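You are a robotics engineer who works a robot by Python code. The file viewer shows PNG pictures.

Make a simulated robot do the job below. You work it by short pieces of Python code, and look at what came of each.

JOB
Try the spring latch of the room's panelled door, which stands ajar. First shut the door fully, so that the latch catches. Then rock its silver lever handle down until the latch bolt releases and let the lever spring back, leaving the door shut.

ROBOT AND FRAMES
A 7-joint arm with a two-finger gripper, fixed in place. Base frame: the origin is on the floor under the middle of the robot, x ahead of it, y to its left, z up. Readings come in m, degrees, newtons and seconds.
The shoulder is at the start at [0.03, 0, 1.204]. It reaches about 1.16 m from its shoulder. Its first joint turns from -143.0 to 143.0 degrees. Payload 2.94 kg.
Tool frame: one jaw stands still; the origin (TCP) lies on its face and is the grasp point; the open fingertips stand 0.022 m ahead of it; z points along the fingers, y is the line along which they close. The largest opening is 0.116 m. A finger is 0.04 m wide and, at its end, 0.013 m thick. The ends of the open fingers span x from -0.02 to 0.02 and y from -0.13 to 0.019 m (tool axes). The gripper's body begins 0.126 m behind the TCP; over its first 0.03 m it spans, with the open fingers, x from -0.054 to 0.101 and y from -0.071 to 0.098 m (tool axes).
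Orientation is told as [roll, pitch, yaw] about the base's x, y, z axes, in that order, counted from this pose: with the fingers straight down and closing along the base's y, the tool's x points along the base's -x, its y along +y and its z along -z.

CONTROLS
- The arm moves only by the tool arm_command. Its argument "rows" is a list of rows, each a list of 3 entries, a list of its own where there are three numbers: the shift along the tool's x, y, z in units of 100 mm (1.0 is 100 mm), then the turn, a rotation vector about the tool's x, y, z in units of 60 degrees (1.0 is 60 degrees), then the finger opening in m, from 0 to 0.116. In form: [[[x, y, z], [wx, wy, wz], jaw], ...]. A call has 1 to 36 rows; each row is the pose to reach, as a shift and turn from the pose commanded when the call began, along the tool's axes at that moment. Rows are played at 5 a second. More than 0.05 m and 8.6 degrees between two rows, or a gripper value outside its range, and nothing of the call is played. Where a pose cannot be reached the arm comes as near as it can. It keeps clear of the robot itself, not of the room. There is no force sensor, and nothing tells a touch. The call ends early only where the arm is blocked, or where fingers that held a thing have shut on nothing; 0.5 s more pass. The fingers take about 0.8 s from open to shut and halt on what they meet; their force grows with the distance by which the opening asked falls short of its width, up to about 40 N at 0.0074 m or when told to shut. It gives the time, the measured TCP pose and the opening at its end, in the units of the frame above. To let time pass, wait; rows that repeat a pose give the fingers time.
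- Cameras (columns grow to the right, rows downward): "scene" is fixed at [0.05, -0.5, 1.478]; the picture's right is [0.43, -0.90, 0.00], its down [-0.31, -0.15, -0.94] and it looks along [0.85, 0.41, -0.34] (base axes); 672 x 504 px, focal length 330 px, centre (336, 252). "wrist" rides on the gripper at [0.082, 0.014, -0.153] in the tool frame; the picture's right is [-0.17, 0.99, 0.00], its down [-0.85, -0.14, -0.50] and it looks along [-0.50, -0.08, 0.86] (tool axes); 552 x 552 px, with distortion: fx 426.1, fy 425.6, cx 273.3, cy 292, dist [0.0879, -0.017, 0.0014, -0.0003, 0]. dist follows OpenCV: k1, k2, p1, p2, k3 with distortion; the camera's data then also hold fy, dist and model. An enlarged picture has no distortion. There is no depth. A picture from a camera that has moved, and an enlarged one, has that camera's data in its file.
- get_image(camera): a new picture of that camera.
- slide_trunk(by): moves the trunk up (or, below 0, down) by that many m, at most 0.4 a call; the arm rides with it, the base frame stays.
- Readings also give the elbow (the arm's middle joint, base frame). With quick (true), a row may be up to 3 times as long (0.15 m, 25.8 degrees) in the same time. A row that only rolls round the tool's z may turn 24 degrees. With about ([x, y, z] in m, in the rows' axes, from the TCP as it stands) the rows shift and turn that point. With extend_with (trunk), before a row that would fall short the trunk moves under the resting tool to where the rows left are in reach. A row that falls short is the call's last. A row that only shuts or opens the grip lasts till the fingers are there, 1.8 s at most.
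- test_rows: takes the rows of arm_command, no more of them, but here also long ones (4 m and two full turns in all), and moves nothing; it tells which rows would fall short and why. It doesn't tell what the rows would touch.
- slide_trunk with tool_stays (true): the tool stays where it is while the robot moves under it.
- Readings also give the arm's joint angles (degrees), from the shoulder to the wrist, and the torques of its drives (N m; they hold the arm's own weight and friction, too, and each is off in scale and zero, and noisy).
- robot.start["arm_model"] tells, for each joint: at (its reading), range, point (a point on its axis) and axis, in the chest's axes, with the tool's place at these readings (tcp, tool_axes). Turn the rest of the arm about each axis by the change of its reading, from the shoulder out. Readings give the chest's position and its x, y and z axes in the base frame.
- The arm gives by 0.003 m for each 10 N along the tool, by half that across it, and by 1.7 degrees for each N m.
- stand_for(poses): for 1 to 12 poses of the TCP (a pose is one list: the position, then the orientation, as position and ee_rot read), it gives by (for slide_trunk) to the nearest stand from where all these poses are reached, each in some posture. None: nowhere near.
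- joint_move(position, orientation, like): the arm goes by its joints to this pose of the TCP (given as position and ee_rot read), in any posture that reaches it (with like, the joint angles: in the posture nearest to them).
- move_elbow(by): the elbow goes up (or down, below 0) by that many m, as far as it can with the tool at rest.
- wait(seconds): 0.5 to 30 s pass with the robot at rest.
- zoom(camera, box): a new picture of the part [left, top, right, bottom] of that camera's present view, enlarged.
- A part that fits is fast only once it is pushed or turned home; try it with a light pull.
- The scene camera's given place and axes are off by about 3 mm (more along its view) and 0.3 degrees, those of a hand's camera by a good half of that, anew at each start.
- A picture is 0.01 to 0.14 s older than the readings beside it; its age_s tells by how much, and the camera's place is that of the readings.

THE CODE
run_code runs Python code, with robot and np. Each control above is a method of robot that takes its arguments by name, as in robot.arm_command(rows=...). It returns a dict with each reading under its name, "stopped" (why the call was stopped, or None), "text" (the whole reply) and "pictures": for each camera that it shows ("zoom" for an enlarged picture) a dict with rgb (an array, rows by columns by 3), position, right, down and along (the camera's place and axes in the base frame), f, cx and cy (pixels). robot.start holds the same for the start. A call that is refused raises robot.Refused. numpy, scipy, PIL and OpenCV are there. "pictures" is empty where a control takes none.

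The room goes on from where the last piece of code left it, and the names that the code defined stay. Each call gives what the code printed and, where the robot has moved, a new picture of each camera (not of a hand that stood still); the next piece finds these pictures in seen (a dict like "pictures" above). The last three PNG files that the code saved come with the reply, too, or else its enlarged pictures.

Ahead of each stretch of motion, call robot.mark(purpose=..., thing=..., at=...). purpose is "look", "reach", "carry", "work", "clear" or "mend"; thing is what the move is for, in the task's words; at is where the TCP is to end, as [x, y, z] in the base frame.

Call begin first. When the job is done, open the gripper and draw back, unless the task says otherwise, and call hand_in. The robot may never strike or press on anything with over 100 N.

Request:
begin()

```text
The code runs in /workdir/runs/start0.
t: 0.0
position: [0.4896, 0.145, 1.1671]
ee_rot: [0.0, 0.1, 0.0]
width: 0.1161
joint angles: [-17.8, 9.7, 0.4, 25.0, -0.8, 16.9, 18.0]
joint torques: [0.24, -17.02, -0.82, -3.63, 0.14, 0.02, 0.11]
elbow: [0.3357, 0.098, 1.6355]
trunk travel left (down, up): [-0.382, 0.108]
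chest position: [0.0016, -0.0001, 1.2879]
chest axes: [[1.0, -0.0002, -0.0016], [0.0002, 1.0, -0.0006], [0.0016, 0.0006, 1.0]]
at 0 s; pictures: scene, wrist
```

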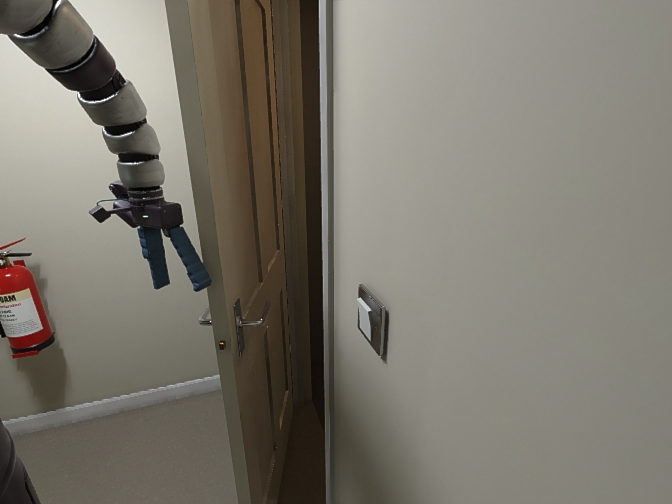

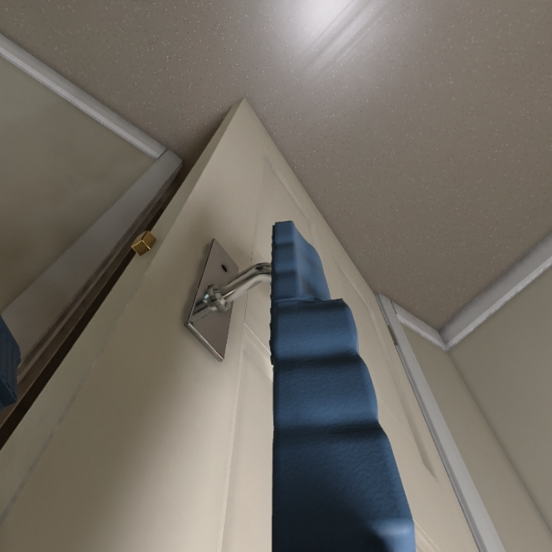

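```python
s=robot.start
for k,v in s.items():
    if k!='pictures': print(k, v)
for c,p in s['pictures'].items():
    print(c,{k:v for k,v in p.items() if k!='rgb'})
from PIL import Image
a=robot.zoom(camera='scene',box=[160,240,320,400])
b=robot.zoom(camera='wrist',box=[110,190,310,390])
```

```text
stopped None
text t: 0.0
position: [0.4896, 0.145, 1.1671]
ee_rot: [0.0, 0.1, 0.0]
width: 0.1161
joint angles: [-17.8, 9.7, 0.4, 25.0, -0.8, 16.9, 18.0]
joint torques: [0.24, -17.02, -0.82, -3.63, 0.14, 0.02, 0.11]
elbow: [0.3357, 0.098, 1.6355]
trunk travel left (down, up): [-0.382, 0.108]
chest position: [0.0016, -0.0001, 1.2879]
chest axes: [[1.0, -0.0002, -0.0016], [0.0002, 1.0, -0.0006], [0.0016, 0.0006, 1.0]]
t 0.0
position [0.4896, 0.145, 1.1671]
ee_rot [0.0, 0.1, 0.0]
width 0.1161
joint angles [-17.8, 9.7, 0.4, 25.0, -0.8, 16.9, 18.0]
joint torques [0.24, -17.02, -0.82, -3.63, 0.14, 0.02, 0.11]
elbow [0.3357, 0.098, 1.6355]
trunk travel left (down, up) [-0.382, 0.108]
chest position [0.0016, -0.0001, 1.2879]
chest axes [[1.0, -0.0002, -0.0016], [0.0002, 1.0, -0.0006], [0.0016, 0.0006, 1.0]]
arm_model {'at': [-17.85, 9.72, 0.36, 25.0, -0.82, 16.94, 18.02], 'range': [[-141.0, 141.0], [-24.0, 37.0], [-36.0, 36.0], [-17.0, 37.0], [-164.0, 164.0], [-39.0, 39.0], [-172.0, 172.0]], 'point': [[0.028, -0.0007, -0.084], [0.0602, 0.0097, 0.1326], [0.1235, 0.0296, 0.2518], [0.3349, 0.0952, 0.3477], [0.3853, 0.1115, 0.3048], [0.4856, 0.1441, 0.1447], [0.4857, 0.1442, 0.0847]], 'axis': [[0.0016, 0.0006, -1.0], [-0.9194, 2.8557, 0.0001], [1.6639, 0.5357, -0.9719], [-1.2024, 3.8147, 0.0441], [0.7385, 0.2401, -0.6301], [-0.9276, 2.853, -0.0002], [0.0023, 0.0007, -1.0]], 'slides': [False, False, False, False, False, False, False], 'tcp': [0.4862, 0.1443, -0.1183], 'tool_axes': [[-1.0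, 0.0002, -0.0023], [0.0002, 1.0, 0.0007], [0.0023, 0.0007, -1.0]]}
scene {'position': array([ 0.05 , -0.5  ,  1.478]), 'right': array([ 0.4319, -0.9019,  0.    ]), 'down': array([-0.3066, -0.1468, -0.9404]), 'along': array([ 0.8482,  0.4062, -0.3399]), 'f': 329.6, 'cx': 336.0, 'cy': 252.0, 'age_s': 0.104}
wrist {'position': array([0.4084, 0.1583, 1.3197]), 'right': array([ 0.1679,  0.9858, -0.0019]), 'down': array([ 0.8538, -0.1444,  0.5002]), 'along': array([ 0.4928, -0.0856, -0.8659]), 'f': 426.1, 'cx': 273.3, 'cy': 292.0, 'fy': 425.6, 'dist': array([ 0.0879, -0.017 ,  0.0014, -0.0003,  0.    ]), 'model': 'radial', 'age_s': 0.034}
at 0 s; pictures: 002_zoom.png, 003_zoom.png
```

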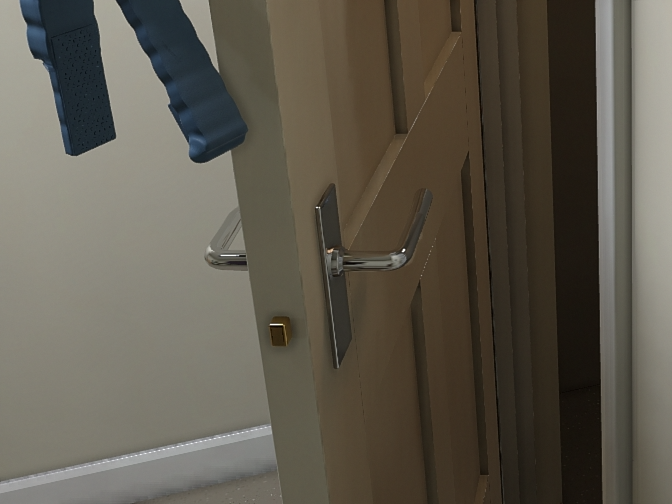

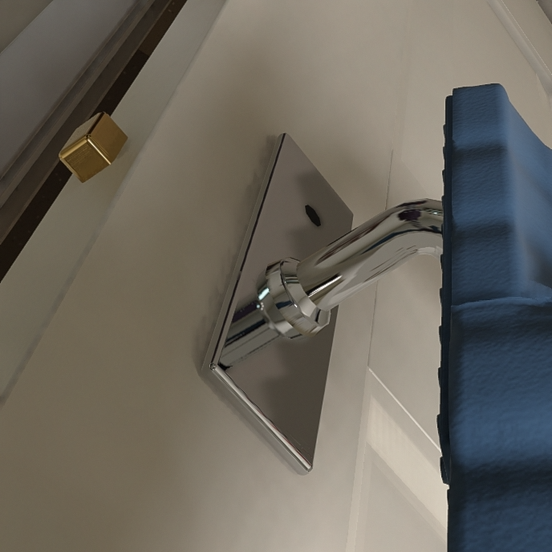

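```python
import cv2
np.set_printoptions(precision=4,suppress=True)
def ray(p,u,v):
    if 'dist' in p and p['dist'] is not None:
        K=np.array([[p['f'],0,p['cx']],[0,p.get('fy',p['f']),p['cy']],[0,0,1]])
        x,y=cv2.undistortPoints(np.array([[[u,v]]],float),K,np.array(p['dist']))[0,0]
    else:
        x=(u-p['cx'])/p['f'];y=(v-p['cy'])/p.get('fy',p['f'])
    d=np.array(p['along'])+x*np.array(p['right'])+y*np.array(p['down'])
    return np.array(p['position']),d/np.linalg.norm(d)
def onz(p,u,v,z=0):
    o,d=ray(p,u,v);return o+d*(z-o[2])/d[2]
def tri(*rs):
    A=np.zeros((3,3));b=np.zeros(3)
    for o,d in rs:
        M=np.eye(3)-np.outer(d,d);A+=M;b+=M@o
    x=np.linalg.solve(A,b)
    return x,[float(np.linalg.norm(np.cross(x-o,d))) for o,d in rs]
def proj(p,X):
    X=np.array(X,float)-p['position']
    c=np.array([X@p['right'],X@p['down'],X@p['along']])
    K=np.array([[p['f'],0,p['cx']],[0,p.get('fy',p['f']),p['cy']],[0,0,1]])
    d=np.array(p['dist']) if p.get('dist') is not None else np.zeros(5)
    return cv2.projectPoints(c[None],np.zeros(3),np.zeros(3),K,d)[0][0,0]
S0=s['pictures']['scene'];W0=s['pictures']['wrist']
Za=a['pictures']['zoom'];Zb=b['pictures']['zoom']
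print({k:v for k,v in Za.items() if k!='rgb'});print({k:v for k,v in Zb.items() if k!='rgb'})
print('bolt',tri(ray(Za,279,332),ray(Zb,90,150)))
print('elbow',tri(ray(Za,213,257),ray(Zb,420,222)))
print('door corner',onz(W0,245,98,0.008))
print('door bottom hinge',onz(W0,377,294,0.008))
print('corner of room',onz(W0,443,335,0.0),onz(W0,552,233,0.0))
print('wall/skirting',onz(W0,0,34,0.0),onz(W0,165,148,0.0),onz(W0,183,161,0.0))
Image.fromarray(W0['rgb']).resize((1104,1104),Image.LANCZOS).save('w.png')
Image.fromarray(S0['rgb']).resize((1344,1008),Image.LANCZOS).save('s.png')
```

```text
{'position': array([ 0.05 , -0.5  ,  1.478]), 'right': array([ 0.4319, -0.9019,  0.    ]), 'down': array([-0.3066, -0.1468, -0.9404]), 'along': array([ 0.8482,  0.4062, -0.3399]), 'f': 1038.4, 'cx': 638.4, 'cy': 37.8, 'age_s': 0.104}
{'position': array([0.4084, 0.1583, 1.3197]), 'right': array([ 0.1679,  0.9858, -0.0019]), 'down': array([ 0.8538, -0.1444,  0.5002]), 'along': array([ 0.4928, -0.0856, -0.8659]), 'f': 1180.8, 'cx': 448.6, 'cy': 281.6, 'age_s': 0.034}
bolt (array([0.5288, 0.0307, 1.0024]), [0.0009339194563138565, 0.0009339194563138205])
elbow (array([0.5566, 0.1241, 1.0265]), [0.001517065976818837, 0.0015170659768188515])
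door corner [0.527  0.0559 0.008 ]
door bottom hinge [1.2242 0.3898 0.008 ]
corner of room [1.4482 0.6224 0.    ] [1.092  0.9464 0.    ]
wall/skirting [ 0.2915 -0.5316  0.    ] [ 0.6201 -0.2053  0.    ] [ 0.6645 -0.1635  0.    ]
at 0 s; pictures: w.png, s.png
```

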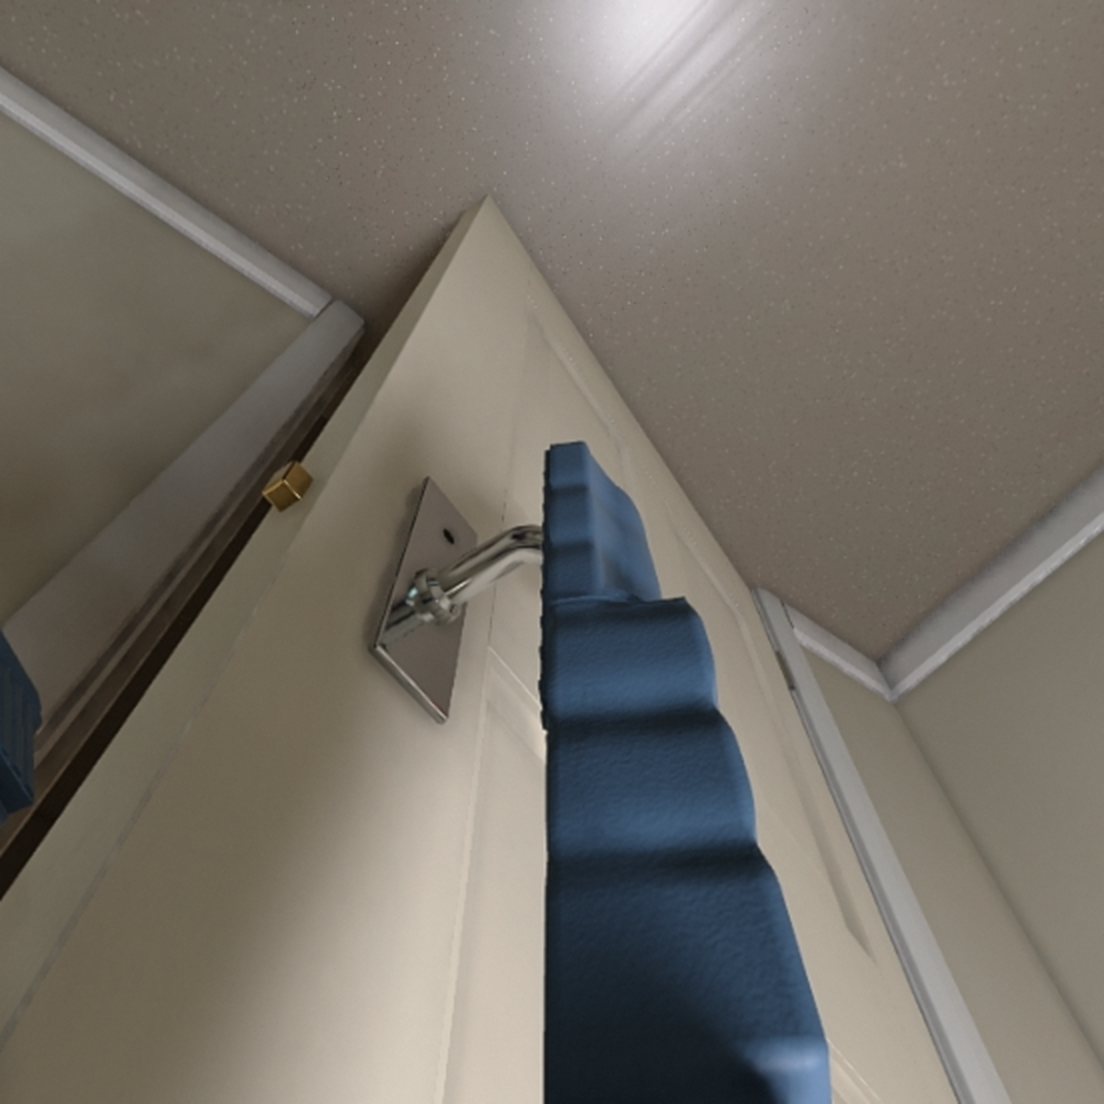

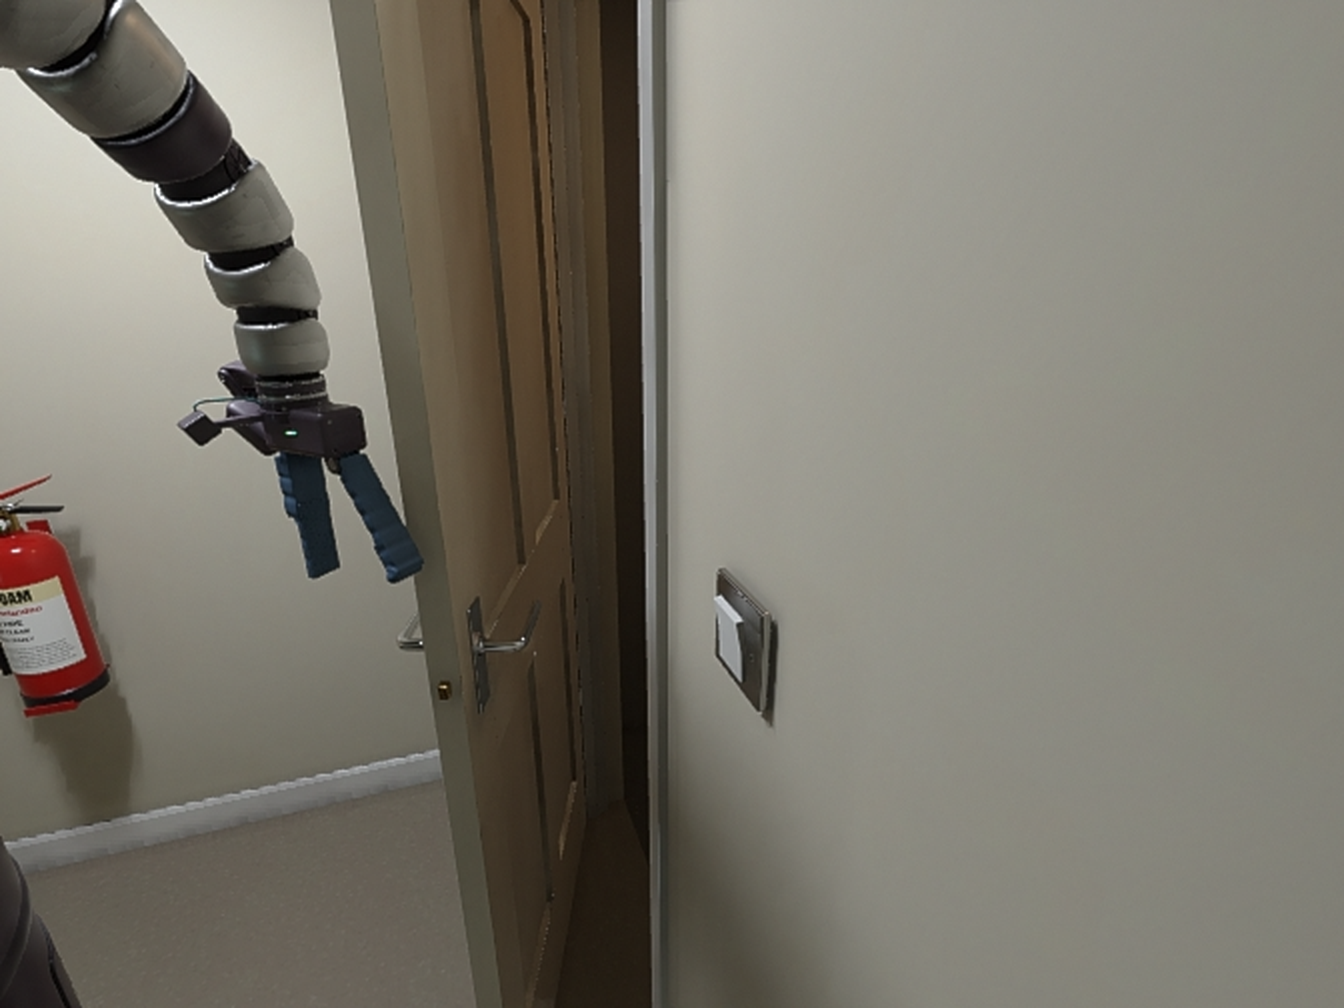

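```python
Zc=robot.zoom(camera='wrist',box=[350,270,442,362])['pictures']['zoom']
Zd=robot.zoom(camera='wrist',box=[150,80,270,200])['pictures']['zoom']
Ze=robot.zoom(camera='scene',box=[180,285,292,369])['pictures']['zoom']
```

```text
at 0 s; pictures: 004_zoom.png, 005_zoom.png, 006_zoom.png
```

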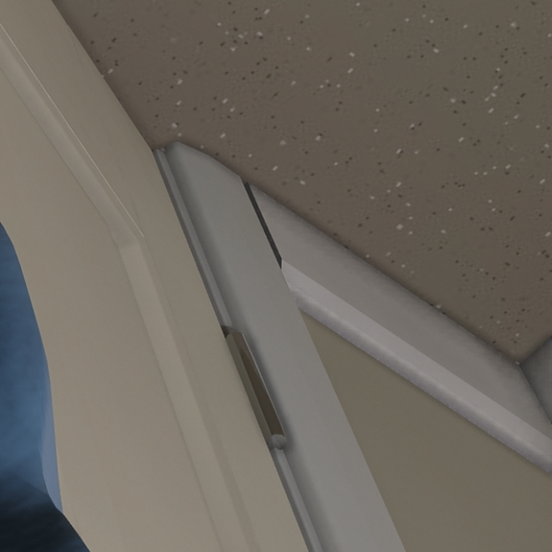

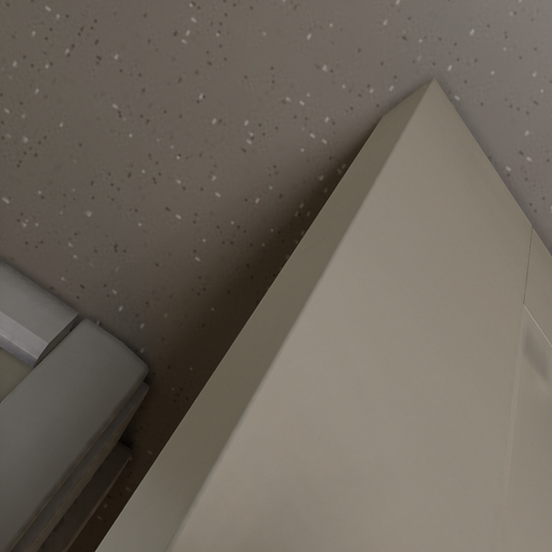

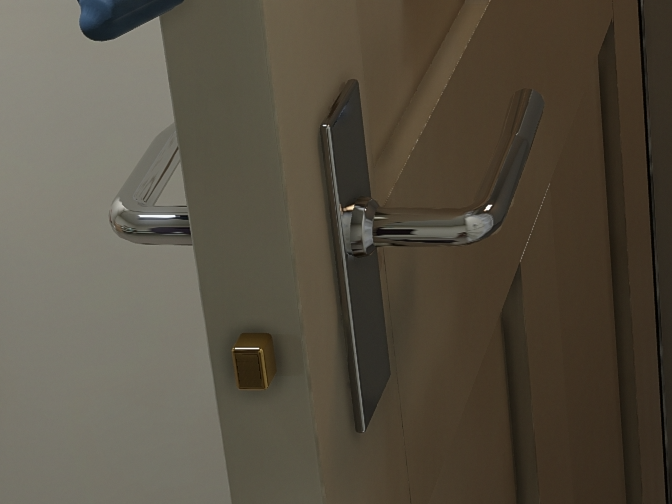

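```python
def onplane(p,u,v,P,n):
    o,d=ray(p,u,v);return o+d*((np.array(P)-o)@n)/(d@n)
for zb in (0.005,0.01):
    c1=onz(Zd,434,78,zb);c2=onz(Zd,383,116,zb);h=onz(Zc,152,149,zb)
    print(c1,c2,h,np.linalg.norm(c1-c2),np.linalg.norm(h-c1),np.degrees(np.arctan2(*(h-c1)[[1,0]])))
ar=[onz(Zd,84,318),onz(Zd,147,366),onz(Zd,150,386),onz(Zc,178,141),onz(Zc,243,180),onz(Zc,163,149)]
print(np.array(ar))
sk=[onz(W0,0,34),onz(Zd,78,314),onz(Zc,250,183),onz(Zc,519,364)]
print(np.array(sk), np.degrees(np.arctan2(*(sk[3]-sk[0])[[1,0]])), np.degrees(np.arctan2(*(ar[4]-ar[0])[[1,0]])))
# vertical edges from both cameras
def vline(r1,r2):
    (o1,d1),(o2,d2)=r1,r2
    t=np.linalg.solve(np.array([d1[:2],-d2[:2]]).T,(o2-o1)[:2]);return (o1+t[0]*d1)[:2]
print('edge room side',vline(ray(Ze,193,250),ray(Zd,170,550)),vline(ray(Ze,231,500),ray(Zd,434,78)))
print('edge far side',vline(ray(Ze,292,250),ray(Zd,96,550)),vline(ray(Ze,322,500),ray(Zd,383,116)))
ang=np.radians(25.6);u0=np.array([np.cos(ang),np.sin(ang),0]);n0=np.array([-np.sin(ang),np.cos(ang),0])
E=np.array([*vline(ray(Ze,193,250),ray(Zd,170,550)),0])
def loc(X):return np.array([(X-E)@u0,(X-E)@n0,X[2]])
for nm,uv in dict(pl_tl=(213,368),pl_tr=(310,468),pl_bl=(285,133),pl_br=(353,215)).items():
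    print(nm,loc(onplane(Zb,*uv,E+0.005*n0,n0)))
for th in (0.035,0.04,0.044):
  print(th)
  for nm,uv in dict(pl_tl=(327,125),pl_tr=(357,80),pl_bl=(364,432),pl_br=(390,375)).items():
    print(nm,loc(onplane(Ze,*uv,E-(th+0.005)*n0,n0)))
for uu in (0.055,0.06,0.065):
  print(uu,[loc(onplane(Ze,*uv,E+uu*u0,u0)) for uv in [(110,222),(170,206),(170,245),(420,208),(420,246),(500,222)]])
```

```text
[0.5239 0.0541 0.005 ] [0.5396 0.0189 0.005 ] [1.228  0.3819 0.005 ] 0.038492804794967674 0.7766809939678837 24.967158280541025
[0.5235 0.0545 0.01  ] [0.5391 0.0194 0.01  ] [1.2249 0.381  0.01  ] 0.03834641092262047 0.7737271604166253 24.967158280541028
[[ 0.6257 -0.1981  0.    ]
 [ 0.662  -0.1662  0.    ]
 [ 0.6748 -0.1678  0.    ]
 [ 1.2281  0.3983  0.    ]
 [ 1.2619  0.4355 -0.    ]
 [ 1.2322  0.3892  0.    ]]
[[ 0.2915 -0.5316  0.    ]
 [ 0.6226 -0.2012  0.    ]
 [ 1.2647  0.4396  0.    ]
 [ 1.4265  0.6014  0.    ]] 44.94942984886512 44.88058899738707
edge room side [0.5268 0.0504] [0.5276 0.0507]
edge far side [0.5428 0.0148] [0.5426 0.0157]
pl_tl [0.0406 0.005  1.0769]
pl_tr [0.0791 0.005  1.0769]
pl_bl [0.0403 0.005  0.9285]
pl_br [0.0801 0.005  0.9289]
0.035
pl_tl [ 0.0523 -0.04    1.0765]
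pl_tr [ 0.0962 -0.04    1.074 ]
pl_bl [ 0.0531 -0.04    0.9241]
pl_br [ 0.0964 -0.04    0.9223]
0.04
pl_tl [ 0.0379 -0.045   1.0845]
pl_tr [ 0.081 -0.045  1.082]
pl_bl [ 0.0387 -0.045   0.9351]
pl_br [ 0.0811 -0.045   0.9334]
0.044
pl_tl [ 0.0264 -0.049   1.0909]
pl_tr [ 0.0687 -0.049   1.0885]
pl_bl [ 0.0272 -0.049   0.944 ]
pl_br [ 0.0689 -0.049   0.9423]
0.055 [array([0.055 , 0.0571, 1.0288]), array([0.055 , 0.0308, 1.0366]), array([0.055 , 0.0333, 1.0176]), array([ 0.055 , -0.074 ,  1.0356]), array([ 0.055 , -0.0723,  1.0171]), array([ 0.055 , -0.107 ,  1.0288])]
0.06 [array([0.06  , 0.0595, 1.0257]), array([0.06  , 0.0331, 1.0335]), array([0.06  , 0.0356, 1.0145]), array([ 0.06  , -0.0725,  1.0325]), array([ 0.06  , -0.0708,  1.0139]), array([ 0.06  , -0.1058,  1.0257])]
0.065 [array([0.065 , 0.0619, 1.0226]), array([0.065 , 0.0353, 1.0305]), array([0.065 , 0.0378, 1.0113]), array([ 0.065 , -0.071 ,  1.0295]), array([ 0.065 , -0.0693,  1.0108]), array([ 0.065 , -0.1045,  1.0226])]
at 0 s; pictures: none, as the robot has not moved
```

```python
from scipy.spatial.transform import Rotation as Rot, Slerp
from scipy.optimize import least_squares
for an in (25.0,25.6):
    ang=np.radians(an);u0=np.array([np.cos(ang),np.sin(ang),0]);n0=np.array([-np.sin(ang),np.cos(ang),0])
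    print('far tip',loc(onz(Ze,528,103,1.0235)),'far elbow',loc(onz(Ze,482,226,1.0235)),'near',loc(onz(Ze,125,224,1.0235)),loc(onz(Ze,178,142,1.0235)))
am=s['arm_model']
def fk(q,rd=s,pts=False):
    C=np.array(rd['chest axes']).T;cp=np.array(rd['chest position'])
    R=np.eye(3);t=np.zeros(3);P=[]
    for i in range(7):
        p=np.array(am['point'][i]);ax=np.array(am['axis'][i])
        P.append(cp+C@(R@p+t))
        Ri=Rot.from_rotvec(ax*np.radians(q[i]-am['at'][i])).as_matrix()
        t=t+R@(p-Ri@p);R=R@Ri
    X=cp+C@(R@np.array(am['tcp'])+t);RR=C@R@np.array(am['tool_axes']).T
    return (X,RR,np.array(P)) if pts else (X,RR)
lo,hi=np.array(am['range']).T
def ik(X,R,q0,rd=s):
    w=np.array([1,3,2,4,1,3,1.])
    def f(q):
        x,r=fk(q,rd);return np.r_[(x-X)*1000,Rot.from_matrix(r@R.T).as_rotvec()*300,0.01*w*(q-q0)]
    o=least_squares(f,np.clip(q0,lo+.01,hi-.01),bounds=(lo,hi));return o.x,np.linalg.norm(o.fun[:6])
RB=np.diag([-1.,1,-1])
def e2R(e):return Rot.from_euler('xyz',e,degrees=True).as_matrix()@RB
def R2e(R):return Rot.from_matrix(R@RB.T).as_euler('xyz',degrees=True)
H=np.array([1.221,0.385,0]);a0=25.2
def axes(a):
    a=np.radians(a);return np.array([np.cos(a),np.sin(a),0]),np.array([-np.sin(a),np.cos(a),0])
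u0,n0=axes(a0);zz=np.array([0,0,1.])
SP0=E+0.06*u0+0.053*n0+1.023*zz
def pose(a,lev=0,back=0,flip=False,tilt=0,r=0.075):
    Rd=Rot.from_rotvec(zz*np.radians(a-a0)).as_matrix();u,n=axes(a)
    sp=H+Rd@(SP0-H);R=np.array([u,zz,-n]).T
    R=Rot.from_rotvec(u*np.radians(tilt)).as_matrix()@R
    if flip:R=R@np.diag([-1,-1,1.])
    Rl=Rot.from_rotvec(n*np.radians(lev)).as_matrix()
    return sp+Rl@(r*u+0.0095*R[:,1]-back*R[:,2]),Rl@R
for tilt in (0,20):
 for flip in (False,True):
  for q7 in (-120,120):
    q=np.array([-35,10,0,25,80,30,q7]);print('tilt',tilt,'flip',flip)
    for args in [(a0,0,.08),(a0,0,0),(45,0,0),(45,45,0)]:
        X,R=pose(*args,flip=flip,tilt=tilt);q,e=ik(X,R,q);print(args,X,R[:,2],q.round(0),round(e,2))
```

```text
far tip [ 0.1695 -0.0947  1.0235] far elbow [ 0.0614 -0.0972  1.0235] near [0.0614 0.0549 1.0235] [0.1309 0.0581 1.0235]
far tip [ 0.1685 -0.0964  1.0235] far elbow [ 0.0604 -0.0979  1.0235] near [0.062  0.0542 1.0235] [0.1315 0.0567 1.0235]
tilt 0 flip False
(25.2, 0, 0.08) [0.5923 0.2283 1.0325] [ 0.4258 -0.9048  0.    ] [ -47.   33.   -4.    5.  -75.   35. -147.] 86.02
(25.2, 0, 0) [0.6264 0.1559 1.0325] [ 0.4258 -0.9048  0.    ] [ -40.   33.   -4.    5.  -79.   34. -147.] 70.29
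(45, 0, 0) [ 0.7391 -0.032   1.0325] [ 0.7071 -0.7071  0.    ] [ -16.   34.   -4.    7. -106.   24. -137.] 22.06
(45, 45, 0) [ 0.7284 -0.0428  0.9767] [ 0.7071 -0.7071  0.    ] [ -16.   35.   -3.    9. -110.   24. -172.] 42.62
tilt 0 flip False
(25.2, 0, 0.08) [0.5923 0.2283 1.0325] [ 0.4258 -0.9048  0.    ] [-52.  37.   0.  -5. -79.  35. 172.] 138.57
(25.2, 0, 0) [0.6264 0.1559 1.0325] [ 0.4258 -0.9048  0.    ] [-46.  37.   1.  -5. -78.  34. 172.] 125.44
(45, 0, 0) [ 0.7391 -0.032   1.0325] [ 0.7071 -0.7071  0.    ] [-26.  37.   3.  -4. -76.  21. 172.] 87.86
(45, 45, 0) [ 0.7284 -0.0428  0.9767] [ 0.7071 -0.7071  0.    ] [ -14.   37.   -4.    4. -105.   23.  172.] 45.32
tilt 0 flip True
(25.2, 0, 0.08) [0.5923 0.2283 1.0135] [ 0.4258 -0.9048  0.    ] [ -30.   15.  -36.   29. -164.  -12. -148.] 269.97
(25.2, 0, 0) [0.6264 0.1559 1.0135] [ 0.4258 -0.9048  0.    ] [ -24.   15.  -36.   30. -164.   -9. -154.] 270.12
(45, 0, 0) [ 0.7391 -0.032   1.0135] [ 0.7071 -0.7071  0.    ] [   0.   14.  -36.   32. -164.    4. -172.] 280.59
(45, 45, 0) [ 0.7189 -0.0523  0.9632] [ 0.7071 -0.7071  0.    ] [ -26.   18.  -36.   37. -164.    2. -172.] 372.0
tilt 0 flip True
(25.2, 0, 0.08) [0.5923 0.2283 1.0135] [ 0.4258 -0.9048  0.    ] [-47.  33.  -4.   5. -75.  35.  34.] 93.74
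(25.2, 0, 0) [0.6264 0.1559 1.0135] [ 0.4258 -0.9048  0.    ] [-40.  33.  -4.   5. -79.  33.  34.] 78.24
(45, 0, 0) [ 0.7391 -0.032   1.0135] [ 0.7071 -0.7071  0.    ] [ -16.   35.   -4.    7. -107.   24.   44.] 31.16
(45, 45, 0) [ 0.7189 -0.0523  0.9632] [ 0.7071 -0.7071  0.    ] [ -14.   36.   -4.    7. -110.   24.    5.] 41.97
tilt 20 flip False
(25.2, 0, 0.08) [0.5957 0.221  1.0593] [ 0.4001 -0.8503 -0.342 ] [ -44.   30.   -3.    5.  -62.   34. -153.] 37.88
(25.2, 0, 0) [0.6278 0.1529 1.0319] [ 0.4001 -0.8503 -0.342 ] [ -38.   31.   -3.    5.  -64.   32. -153.] 33.07
(45, 0, 0) [ 0.7414 -0.0343  1.0319] [ 0.6645 -0.6645 -0.342 ] [ -31.   34.    7.    1.  -73.   20. -172.] 0.01
(45, 45, 0) [ 0.7304 -0.0454  0.9763] [ 0.4935 -0.8355 -0.2418] [ -18.   31.   -3.   12.  -92.   23. -172.] 66.45
tilt 20 flip False
(25.2, 0, 0.08) [0.5957 0.221  1.0593] [ 0.4001 -0.8503 -0.342 ] [-14.  10. -36.  22.  26.  16. 172.] 244.31
(25.2, 0, 0) [0.6278 0.1529 1.0319] [ 0.4001 -0.8503 -0.342 ] [ -6.  11. -36.  22.  23.  14. 172.] 238.45
(45, 0, 0) [ 0.7414 -0.0343  1.0319] [ 0.6645 -0.6645 -0.342 ] [-22.  37.   1.  -4. -67.  21. 172.] 15.55
(45, 45, 0) [ 0.7304 -0.0454  0.9763] [ 0.4935 -0.8355 -0.2418] [-16.  33.  -4.   6. -83.  24. 164.] 51.2
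tilt 20 flip True
(25.2, 0, 0.08) [0.593  0.2268 1.0414] [ 0.4001 -0.8503 -0.342 ] [ -45.   30.    4.    7.  113.  -28. -147.] 45.06
(25.2, 0, 0) [0.625  0.1588 1.0141] [ 0.4001 -0.8503 -0.342 ] [ -38.   31.    4.    7.  110.  -26. -147.] 40.36
(45, 0, 0) [ 0.7368 -0.0297  1.0141] [ 0.6645 -0.6645 -0.342 ] [ -21.   30.    8.   10.   81.  -15. -144.] 0.01
(45, 45, 0) [ 0.7168 -0.0497  0.9637] [ 0.4935 -0.8355 -0.2418] [ -16.   31.    5.   12.   76.  -19. -172.] 63.64
tilt 20 flip True
(25.2, 0, 0.08) [0.593  0.2268 1.0414] [ 0.4001 -0.8503 -0.342 ] [-45.  30.  -3.   5. -61.  34.  28.] 44.92
(25.2, 0, 0) [0.625  0.1588 1.0141] [ 0.4001 -0.8503 -0.342 ] [-38.  31.  -3.   5. -64.  31.  28.] 40.22
(45, 0, 0) [ 0.7368 -0.0297  1.0141] [ 0.6645 -0.6645 -0.342 ] [-27.  34.   4.   2. -77.  20.  14.] 0.0
(45, 45, 0) [ 0.7168 -0.0497  0.9637] [ 0.4935 -0.8355 -0.2418] [-16.  34.  -4.   6. -83.  24. -14.] 47.68
at 0 s; pictures: none, as the robot has not moved
```

```python
def pose(a,lev=0,back=0,flip=False,tilt=0,yaw=0,r=0.07):
    Rd=Rot.from_rotvec(zz*np.radians(a-a0)).as_matrix();u,n=axes(a)
    sp=H+Rd@(SP0-H);R=np.array([u,zz,-n]).T
    R=Rot.from_rotvec(u*np.radians(tilt)).as_matrix()@Rot.from_rotvec(zz*np.radians(yaw)).as_matrix()@R
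    if flip:R=R@np.diag([-1,-1,1.])
    Rl=Rot.from_rotvec(n*np.radians(lev)).as_matrix()
    return sp+Rl@(r*u+0.0095*R[:,1]-back*R[:,2]),Rl@R
for flip in (False,True):
 for tilt in (0,20):
  for yaw in (0,15,30):
    ps=[pose(*args,flip=flip,tilt=tilt,yaw=yaw) for args in [(a0,0,.08),(a0,0,0),(45,0,0),(45,45,0)]]
    o=robot.stand_for(poses=[[*map(float,X),*map(float,R2e(R))] for X,R in ps])
    print(flip,tilt,yaw,o['text'])
```

```text
False 0 0 by: -0.1
False 0 15 by: 0.0
False 0 30 by: 0.0
False 20 0 by: 0.0
False 20 15 by: 0.0
False 20 30 by: 0.0
True 0 0 by: -0.1
True 0 15 by: 0.0
True 0 30 by: 0.0
True 20 0 by: 0.0
True 20 15 by: 0.0
True 20 30 by: 0.0
at 0 s; pictures: scene, wrist
```

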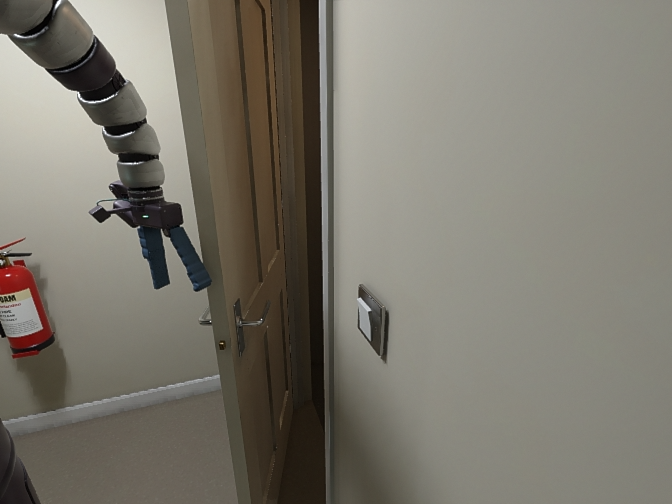

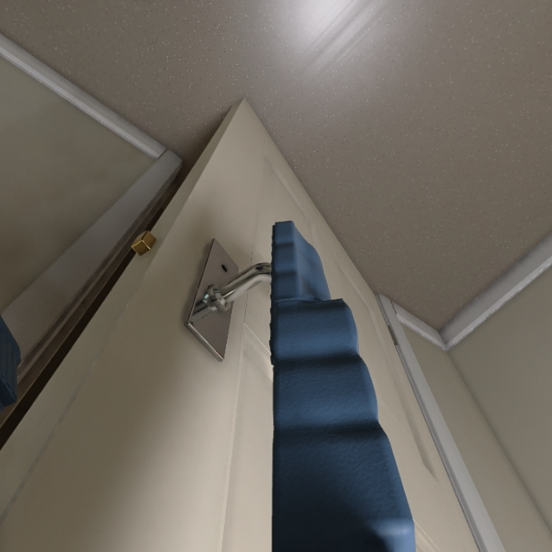

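```python
PT=np.array(am['point']);AX=np.array(am['axis']);NM=np.round(np.linalg.norm(AX,axis=1)).astype(int);AXu=AX/np.linalg.norm(AX,axis=1)[:,None]
L=0.0681
sub=[]
for i in range(7):
    if NM[i]==1: sub.append((i,PT[i],AXu[i]));continue
    if i==1:d=-AXu[0]
    if i==5:d=AXu[4]
    ds=[]
    for k in range(NM[i]):
        d=Rot.from_rotvec(AXu[i]*np.radians(am['at'][i])).apply(d);ds.append(d)
    ps=[PT[i]]
    for dd in ds[-2::-1]:ps.insert(0,ps[0]-L*dd)
    for p in ps:sub.append((i,p,AXu[i]))
print([round(float(np.linalg.norm(sub[k+1][1]-sub[k][1])),4) for k in range(len(sub)-1)])
def fk(q,rd=s,pts=False):
    C=np.array(rd['chest axes']).T;cp=np.array(rd['chest position'])
    R=np.eye(3);t=np.zeros(3);P=[]
    for i,p,ax in sub:
        P.append(cp+C@(R@p+t))
        Ri=cv2.Rodrigues(ax*np.radians(q[i]-am['at'][i]))[0]
        t=t+R@(p-Ri@p);R=R@Ri
    X=cp+C@(R@np.array(am['tcp'])+t);RR=C@R@np.array(am['tool_axes']).T
    return (X,RR,np.array(P)) if pts else (X,RR)
print(fk(am['at'])[0])
for tilt,yaw in [(0,15),(0,30),(15,15),(15,25),(25,15)]:
  for q in ([-35,25,0,15,-70,25,-140],[-35,25,0,15,110,-25,40]):
    q=np.array(q,float);print('tilt',tilt,'yaw',yaw)
    for args in [(a0,0,.08),(a0,0,0),(45,0,0),(45,45,0)]:
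        X,R=pose(*args,tilt=tilt,yaw=yaw);q,e=ik(X,R,q);print('  ',args,q.round(0),round(e,2))
```

```text
[0.0852, 0.0681, 0.0681, 0.0683, 0.0681, 0.0682, 0.0681, 0.0681, 0.0681, 0.0682, 0.0611, 0.0681, 0.0681, 0.06]
[0.4876 0.144  1.1687]
tilt 0 yaw 15
   (25.2, 0, 0.08) [ -54.   33.   -3.   13.  -73.   33. -118.] 0.0
   (25.2, 0, 0) [ -47.   32.   -2.   15.  -80.   32. -115.] 0.0
   (45, 0, 0) [ -14.   29.   -6.   24. -125.   30.  -88.] 0.0
   (45, 45, 0) [ -15.   29.   -4.   23. -122.   26. -135.] 0.0
tilt 0 yaw 15
   (25.2, 0, 0.08) [-54.  33.  -3.  13. 107. -33.  62.] 0.0
   (25.2, 0, 0) [-47.  32.  -2.  15. 100. -32.  65.] 0.0
   (45, 0, 0) [-14.  29.  -6.  24.  55. -30.  92.] 0.0
   (45, 45, 0) [-15.  29.  -4.  23.  58. -26.  45.] 0.0
tilt 0 yaw 30
   (25.2, 0, 0.08) [-50.  30.  -9.  21. -78.  30. -97.] 0.0
   (25.2, 0, 0) [-41.  30.  -8.  21. -88.  30. -97.] 0.0
   (45, 0, 0) [   2.   29.  -14.   27. -139.   33.  -80.] 0.0
   (45, 45, 0) [  -2.   26.  -12.   27. -134.   23. -124.] 0.0
tilt 0 yaw 30
   (25.2, 0, 0.08) [-50.  30.  -9.  21. 102. -30.  83.] 0.0
   (25.2, 0, 0) [-41.  30.  -8.  21.  92. -30.  83.] 0.0
   (45, 0, 0) [  2.  29. -14.  27.  41. -33. 100.] 0.0
   (45, 45, 0) [ -2.  26. -12.  27.  46. -23.  56.] 0.0
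tilt 15 yaw 15
   (25.2, 0, 0.08) [ -51.   27.   -4.   18.  -66.   28. -113.] 0.0
   (25.2, 0, 0) [ -43.   28.   -4.   18.  -74.   27. -111.] 0.0
   (45, 0, 0) [  -9.   25.  -10.   26. -123.   24.  -85.] 0.0
   (45, 45, 0) [ -16.   28.   -5.   21. -105.   21. -148.] 0.0
tilt 15 yaw 15
   (25.2, 0, 0.08) [-51.  27.  -4.  18. 114. -28.  67.] 0.0
   (25.2, 0, 0) [-43.  28.  -4.  18. 106. -27.  69.] 0.0
   (45, 0, 0) [ -9.  25. -10.  26.  57. -24.  95.] 0.0
   (45, 45, 0) [-16.  28.  -5.  21.  75. -21.  32.] 0.0
tilt 15 yaw 25
   (25.2, 0, 0.08) [-49.  25.  -8.  22. -72.  25. -98.] 0.0
   (25.2, 0, 0) [-40.  26.  -8.  22. -82.  25. -97.] 0.0
   (45, 0, 0) [  -1.   25.  -15.   28. -134.   25.  -73.] 0.0
   (45, 45, 0) [  -9.   25.   -8.   24. -115.   18. -138.] 0.0
tilt 15 yaw 25
   (25.2, 0, 0.08) [-49.  25.  -8.  22. 108. -25.  82.] 0.0
   (25.2, 0, 0) [-40.  26.  -8.  22.  98. -25.  83.] 0.0
   (45, 0, 0) [ -1.  25. -15.  28.  46. -25. 107.] 0.0
   (45, 45, 0) [ -9.  25.  -8.  24.  65. -18.  42.] 0.0
tilt 25 yaw 15
   (25.2, 0, 0.08) [ -49.   24.   -4.   20.  -65.   25. -113.] 0.0
   (25.2, 0, 0) [ -41.   25.   -4.   20.  -73.   23. -110.] 0.0
   (45, 0, 0) [  -8.   23.   -9.   26. -126.   19.  -84.] 0.0
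   (45, 45, 0) [ -18.   27.   -2.   19.  -92.   19. -161.] 0.01
tilt 25 yaw 15
   (25.2, 0, 0.08) [-49.  24.  -4.  20. 115. -24.  68.] 0.0
   (25.2, 0, 0) [-41.  25.  -4.  20. 107. -23.  70.] 0.0
   (45, 0, 0) [ -8.  23.  -9.  26.  54. -19.  96.] 0.0
   (45, 45, 0) [-18.  27.  -2.  19.  88. -19.  19.] 0.01
at 0 s; pictures: none, as the robot has not moved
```

```python
YAW=20;RG=0.072
def grip_pts(w):
    P=[]
    for x in (-.02,.02):
        for t in np.linspace(0,1,6):
            z=-.126+t*.148
            P+= [[x,0,z],[x,.035-.016*t,z],[x,-.065*(1-t)-(w+.014)*t,z]]
    for x in (-.054,.02,.115):
        for y in (-.075,0,.1):
            for z in (-.126,-.2):P.append([x,y,z])
    return np.array(P)
def door_dist(P,a=a0):
    u,n=axes(a);Ea=H+Rot.from_rotvec(zz*np.radians(a-a0)).apply(E-H)
    uu=(P-Ea)@u;nn=(P-Ea)@n
    du=np.maximum(np.maximum(-uu,uu-.77),0);dn=np.maximum(np.maximum(nn,-.04-nn),0)
    return np.hypot(du,dn)
def lever_dist(P):
    t=np.clip((P-SP0)@u0,0,.11);return np.linalg.norm(P-SP0-t[:,None]*u0,axis=1)-.0095
def mkrows(X0,R0,ps):
    return [[list(map(float,R0.T@(X-X0)/.1)),list(map(float,Rot.from_matrix(R0.T@R).as_rotvec()/np.radians(60))),float(w)] for X,R,w in ps]
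def steps(X0,R0,ps):
    o=[]
    for X,R,w in ps:
        o.append((np.linalg.norm(X-X0),np.degrees(Rot.from_matrix(R0.T@R).magnitude())));X0,R0=X,R
    return np.array(o)
Xc=np.array(s['position']);Rc=e2R(s['ee_rot'])
Xp,Rp=pose(a0,0,.07,yaw=YAW,r=RG);Xp=Xp+0.018*zz
N=28
tt=np.linspace(0,1,N+1)[1:]
def ease(t,a=.2):
    v=1/(1-a);return np.where(t<a,v*t*t/(2*a),np.where(t>1-a,1-v*(1-t)**2/(2*a),v*(t-a/2)))
q0=np.array(am['at']);q1,e=ik(Xp,Rp,np.array([-52,32,-3,16,-75,32,-111.]));print(q1,e)
path=[];q=q0
C1=Xc+np.array([-.03,.10,-.01]);C2=Xp+np.array([-.05,.06,.02])
for t in ease(tt):
    _,R=fk(q0+(q1-q0)*t)
    X=(1-t)**3*Xc+3*(1-t)**2*t*C1+3*(1-t)*t*t*C2+t**3*Xp
    w=0.116+(0.06-0.116)*min(1,t*2)
    path.append((X,R,w))
path[-1]=(Xp,Rp,.06)
for (X,R,w),st in zip(path,steps(Xc,Rc,path)):
    q,e=ik(X,R,q);G=X+grip_pts(w)@R.T;A=fk(q,pts=True)[2]
    print(X,st,q.round(0),round(e,1),'door',door_dist(G).min().round(3),'lever',lever_dist(G).min().round(3),'arm',(door_dist(A).min()-.05).round(3))
rows=mkrows(Xc,Rc,path)
print(robot.test_rows(rows=rows)['text'])
```

```text
[ -53.107    30.4445   -3.6233   16.8716  -75.9052   31.861  -110.4883] 0.0003219146782247726
[0.4892 0.1462 1.167 ] [0.0012 0.8992] [-18.  10.   0.  25.  -1.  17.  18.] 0.0 door 0.013 lever 0.124 arm 0.054
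[0.4882 0.1497 1.1666] [0.0037 2.8269] [-19.  10.   0.  24.  -2.  18.  16.] 0.0 door 0.012 lever 0.125 arm 0.06
[0.4867 0.1554 1.1657] [0.006  4.7095] [-20.  11.  -0.  24.  -3.  19.  14.] 0.0 door 0.006 lever 0.126 arm 0.07
[0.485  0.1631 1.1643] [0.008  6.5881] [-22.  11.  -0.  23.  -4.  20.  11.] 0.0 door 0.0 lever 0.127 arm 0.084
[0.4833 0.1725 1.162 ] [0.0098 8.4594] [-25.  12.  -1.  22.  -5.  21.   7.] 0.0 door 0.007 lever 0.129 arm 0.102
[0.4822 0.1829 1.1585] [ 0.011  10.1678] [-27.  13.  -1.  20.  -7.  23.   1.] 0.0 door 0.022 lever 0.122 arm 0.123
[0.482  0.1927 1.1543] [ 0.0107 10.4755] [-29.  15.  -2.  19.  -9.  25.  -5.] 0.0 door 0.035 lever 0.114 arm 0.144
[0.4826 0.2016 1.1495] [ 0.0101 10.4382] [-31.  16.  -3.  18. -11.  27. -11.] 0.0 door 0.05 lever 0.107 arm 0.165
[0.4841 0.2094 1.1442] [ 0.0096 10.3939] [-33.  17.  -3.  16. -13.  28. -18.] 0.0 door 0.065 lever 0.102 arm 0.186
[0.4863 0.2164 1.1385] [ 0.0093 10.3425] [-35.  19.  -4.  15. -15.  30. -25.] 0.0 door 0.081 lever 0.099 arm 0.205
[0.4893 0.2223 1.1323] [ 0.009  10.2838] [-36.  20.  -5.  13. -18.  31. -33.] 0.0 door 0.096 lever 0.099 arm 0.223
[0.4929 0.2273 1.1259] [ 0.0089 10.2178] [-37.  21.  -5.  12. -21.  33. -40.] 0.0 door 0.11 lever 0.101 arm 0.24
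[0.4971 0.2314 1.1193] [ 0.0088 10.1444] [-38.  23.  -6.  11. -24.  34. -48.] 0.0 door 0.122 lever 0.101 arm 0.255
[0.5018 0.2345 1.1126] [ 0.0088 10.0636] [-39.  24.  -6.  10. -28.  35. -55.] 0.0 door 0.133 lever 0.1 arm 0.268
[0.507  0.2366 1.1057] [0.0088 9.9753] [-40.  25.  -7.  10. -31.  35. -63.] 0.0 door 0.141 lever 0.098 arm 0.28
[0.5126 0.2378 1.0989] [0.0089 9.8797] [-41.  26.  -8.   9. -35.  36. -70.] 0.0 door 0.146 lever 0.096 arm 0.289
[0.5186 0.238  1.0922] [0.009  9.7768] [-42.  27.  -8.   9. -39.  36. -77.] 0.0 door 0.142 lever 0.095 arm 0.293
[0.5249 0.2372 1.0857] [0.0091 9.6667] [-42.  28.  -9.   9. -42.  36. -84.] 0.0 door 0.139 lever 0.094 arm 0.297
[0.5315 0.2356 1.0794] [0.0092 9.5495] [-42.  29. -10.  10. -46.  36. -90.] 0.0 door 0.135 lever 0.093 arm 0.299
[0.5382 0.2329 1.0734] [0.0094 9.4252] [-42.  29. -11.  10. -50.  35. -95.] 0.0 door 0.131 lever 0.086 arm 0.301
[0.5451 0.2293 1.0678] [0.0095 9.2941] [ -42.   29.  -11.   11.  -53.   35. -100.] 0.0 door 0.127 lever 0.077 arm 0.301
[0.552  0.2248 1.0627] [0.0097 9.1564] [ -41.   30.  -12.   12.  -57.   34. -103.] 0.0 door 0.121 lever 0.068 arm 0.295
[0.5587 0.2195 1.0583] [0.0096 8.7249] [ -41.   30.  -13.   13.  -61.   34. -107.] 0.0 door 0.112 lever 0.058 arm 0.287
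[0.5643 0.2144 1.0551] [0.0082 7.1374] [ -40.   30.  -14.   14.  -64.   34. -109.] 0.0 door 0.104 lever 0.051 arm 0.279
[0.5686 0.2101 1.0529] [0.0065 5.4823] [ -39.   31.  -14.   15.  -66.   34. -110.] 0.0 door 0.099 lever 0.045 arm 0.271
[0.5716 0.2067 1.0515] [0.0047 3.8781] [ -39.   31.  -15.   16.  -68.   33. -111.] 0.0 door 0.095 lever 0.041 arm 0.265
[0.5734 0.2046 1.0507] [0.0029 2.3115] [ -39.   31.  -15.   16.  -69.   33. -112.] 0.0 door 0.092 lever 0.038 arm 0.261
[0.574  0.2039 1.0505] [0.001  0.7679] [ -38.   31.  -15.   16.  -69.   33. -112.] 0.0 door 0.091 lever 0.038 arm 0.26
would fall short: row 22 (row 22: joint 6 at its end (1 is at the shoulder); short by 0.009 m and 327.0 degrees; another posture of the arm reaches the last pose; with extend_with the robot looks for a place from which the rows are in reach)
at 0 s; pictures: scene, wrist
```

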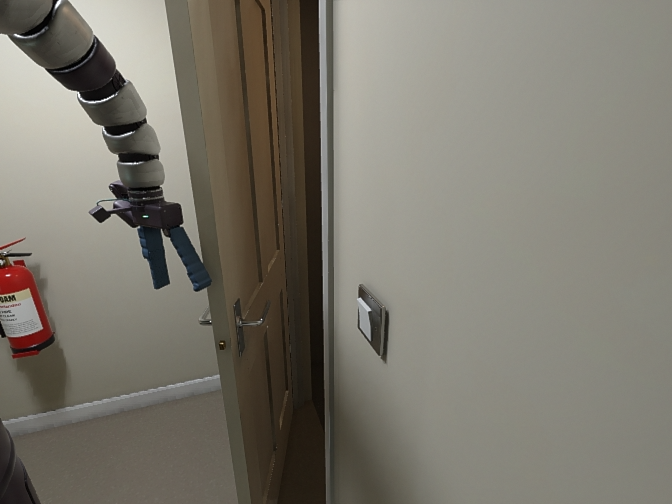

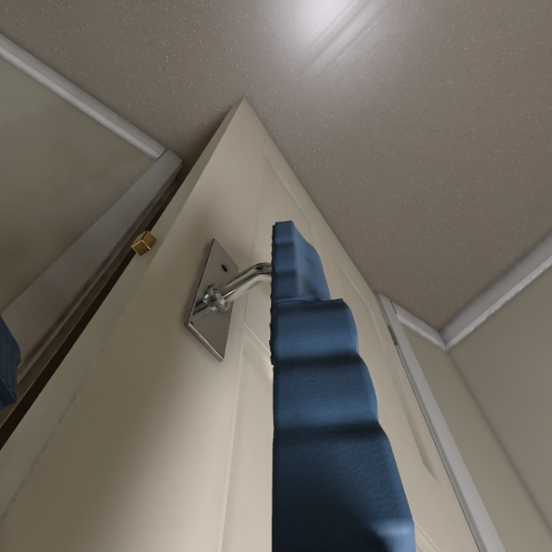

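```python
def mkrows(X0,R0,ps):
    rows=[];prev=np.zeros(3)
    for X,R,w in ps:
        v=Rot.from_matrix(R0.T@R).as_rotvec();m=np.linalg.norm(v)
        if m>1e-6:
            v2=v*(m-2*np.pi)/m
            if np.linalg.norm(v2-prev)<np.linalg.norm(v-prev):v=v2
        prev=v
        rows.append([list(map(float,R0.T@(X-X0)/.1)),list(map(float,v/np.radians(60))),float(w)])
    return rows
v=Rot.from_matrix(Rc.T@Rp).as_rotvec();print(np.degrees(v),np.degrees(np.linalg.norm(v)))
m=np.linalg.norm(v);v=v*(m-2*np.pi)/m
N=31;tt=np.linspace(0,1,N+1)[1:]
C1=Xc+np.array([-.05,.14,-.005]);C2=Xp+np.array([-.045,.045,.01])
path=[];q=q0
for t,tr in zip(ease(tt,.08),ease(np.clip((tt-.06)/.94,0,1),.16)):
    R=Rc@Rot.from_rotvec(v*tr).as_matrix()
    X=(1-t)**3*Xc+3*(1-t)**2*t*C1+3*(1-t)*t*t*C2+t**3*Xp
    w=0.116+(0.06-0.116)*min(1,t*5)
    path.append((X,R,w))
for (X,R,w),st in zip(path,steps(Xc,Rc,path)):
    q,e=ik(X,R,q);G=X+grip_pts(w)@R.T;G2=X+grip_pts(.116)@R.T;A=fk(q,pts=True)[2]
    print(X,st,q.round(0),round(e,1),'door',door_dist(G).min().round(3),door_dist(G2).min().round(3),'lever',lever_dist(G).min().round(3),'arm',(door_dist(A).min()-.05).round(3))
rows=mkrows(Xc,Rc,path)
print(robot.test_rows(rows=rows)['text'])
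rest=[(*pose(*g,yaw=YAW,r=RG),.06) for g in [(a0,0,0),(30,0,0),(35,0,0),(40,0,0),(45.5,0,0),(45,15,0),(45,30,0),(45,45,0),(45,55,0),(45,30,0),(45,0,0),(45,0,.12)]]
print(robot.test_rows(rows=mkrows(Xc,Rc,path[::2]+rest))['text'])
```

```text
[ -42.0209 -100.7742  100.701 ] 148.53243197819702
[0.4886 0.1479 1.167 ] [0.0031 0.    ] [-18.  10.   0.  25.  -1.  17.  18.] 0.0 door 0.013 0.013 lever 0.124 arm 0.054
[0.4857 0.1565 1.1664] [0.009  0.0182] [-19.  10.   0.  25.  -0.  17.  19.] 0.0 door 0.022 0.021 lever 0.127 arm 0.063
[0.4819 0.1689 1.1651] [0.0131 1.1859] [-21.  10.  -0.  24.   0.  17.  20.] 0.0 door 0.024 0.023 lever 0.131 arm 0.076
[0.4788 0.1808 1.1631] [0.0125 3.0388] [-22.  11.  -0.  24.   0.  19.  19.] 0.0 door 0.037 0.023 lever 0.13 arm 0.088
[0.4767 0.1916 1.1605] [0.0112 4.8918] [-23.  12.  -0.  22.   0.  21.  17.] 0.0 door 0.055 0.023 lever 0.122 arm 0.099
[0.4754 0.2012 1.1574] [0.0102 6.7448] [-25.  14.  -0.  20.  -0.  24.  14.] 0.0 door 0.072 0.027 lever 0.116 arm 0.11
[0.4748 0.2097 1.1538] [0.0092 8.3864] [-26.  16.  -0.  17.  -1.  28.  10.] 0.0 door 0.088 0.034 lever 0.112 arm 0.122
[0.4751 0.2171 1.1498] [0.0085 8.6392] [-27.  18.  -1.  14.  -2.  32.   5.] 0.0 door 0.097 0.041 lever 0.107 arm 0.135
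[0.476  0.2235 1.1454] [0.0079 8.6392] [-28.  21.  -1.  10.  -3.  36.   1.] 0.0 door 0.102 0.046 lever 0.103 arm 0.149
[0.4777 0.229  1.1406] [0.0074 8.6392] [-32.  23.   1.   7.  -7.  39.  -5.] 5.5 door 0.104 0.049 lever 0.099 arm 0.163
[0.4799 0.2336 1.1356] [0.0071 8.6392] [-35.  24.   1.   7.  -9.  39. -11.] 28.7 door 0.106 0.053 lever 0.095 arm 0.176
[0.4827 0.2372 1.1303] [0.007  8.6392] [-37.  24.   2.   7. -13.  39. -17.] 50.1 door 0.108 0.057 lever 0.091 arm 0.188
[0.486  0.2401 1.1248] [0.007  8.6392] [-40.  25.   2.   8. -16.  39. -23.] 69.5 door 0.11 0.061 lever 0.088 arm 0.201
[0.4897 0.2421 1.1192] [0.0071 8.6392] [-44.  25.   3.   8. -21.  39. -30.] 86.2 door 0.111 0.065 lever 0.084 arm 0.213
[0.4939 0.2434 1.1135] [0.0072 8.6392] [-47.  26.   4.   8. -26.  39. -38.] 99.7 door 0.113 0.07 lever 0.081 arm 0.224
[0.4985 0.2441 1.1078] [0.0074 8.6392] [-52.  27.   5.   8. -32.  39. -46.] 109.4 door 0.114 0.076 lever 0.078 arm 0.236
[0.5034 0.244  1.1021] [0.0075 8.6392] [-56.  28.   7.   7. -38.  39. -55.] 114.7 door 0.116 0.081 lever 0.076 arm 0.246
[0.5086 0.2433 1.0964] [0.0077 8.6392] [-61.  29.   9.   7. -44.  39. -65.] 115.2 door 0.117 0.086 lever 0.074 arm 0.256
[0.514  0.2421 1.0908] [0.0079 8.6392] [-66.  31.  11.   6. -49.  39. -75.] 110.8 door 0.118 0.092 lever 0.069 arm 0.265
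[0.5196 0.2403 1.0854] [0.008  8.6392] [-71.  33.  12.   5. -54.  39. -85.] 101.5 door 0.119 0.097 lever 0.064 arm 0.273
[0.5253 0.238  1.0802] [0.0081 8.6392] [-73.  34.  13.   4. -58.  39. -95.] 88.1 door 0.12 0.102 lever 0.061 arm 0.28
[0.5311 0.2353 1.0752] [0.0081 8.6392] [ -75.   36.   12.    3.  -61.   39. -104.] 71.1 door 0.121 0.106 lever 0.059 arm 0.286
[0.537  0.2322 1.0705] [0.0081 8.6392] [ -73.   37.   11.    2.  -64.   39. -111.] 51.5 door 0.121 0.11 lever 0.058 arm 0.291
[0.5428 0.2287 1.0662] [0.0081 8.6392] [ -69.   37.    7.    3.  -67.   39. -115.] 30.9 door 0.12 0.113 lever 0.059 arm 0.296
[0.5486 0.2249 1.0623] [0.008  8.6392] [ -64.   37.    4.    4.  -70.   39. -118.] 10.5 door 0.12 0.114 lever 0.06 arm 0.298
[0.5543 0.2209 1.0588] [0.0078 8.6392] [ -65.   36.    4.    6.  -71.   37. -118.] 0.0 door 0.115 0.112 lever 0.061 arm 0.295
[0.5598 0.2166 1.0558] [0.0076 8.2327] [ -67.   34.    6.   10.  -74.   34. -116.] 0.0 door 0.109 0.108 lever 0.056 arm 0.286
[0.5652 0.2121 1.0534] [0.0074 6.4854] [ -67.   32.    6.   13.  -77.   33. -114.] 0.0 door 0.103 0.102 lever 0.049 arm 0.277
[0.5701 0.2077 1.0516] [0.0068 4.6324] [ -67.   31.    7.   15.  -80.   32. -113.] 0.0 door 0.097 0.096 lever 0.043 arm 0.268
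[0.573  0.2049 1.0507] [0.0042 2.7794] [ -67.   31.    7.   16.  -82.   31. -112.] 0.0 door 0.093 0.093 lever 0.039 arm 0.262
[0.574  0.2039 1.0505] [0.0014 0.9265] [ -66.   31.    7.   17.  -83.   31. -112.] 0.0 door 0.091 0.091 lever 0.038 arm 0.26
would fall short: row 11, 12, 13, 14, 15, 16, 17, 18, 19, 20, 21, 22, 23, 24, 25, 26, 27, 28, 29, 30, 31 (row 11: joint 6 at its end (1 is at the shoulder); short by 0.008 m and 10.0 degrees; another posture of the arm reaches the last pose; with extend_with the robot looks for a place from which the rows are in reach)
would fall short: row 6, 7, 8, 9, 10, 11, 12, 13, 14, 15, 16, 17, 18, 19, 20, 21, 22 (row 6: joint 6 at its end (1 is at the shoulder); short by 0.008 m and 10.0 degrees; another posture of the arm reaches the last pose; with extend_with the robot looks for a place from which the rows are in reach)
at 0 s; pictures: scene, wrist
```

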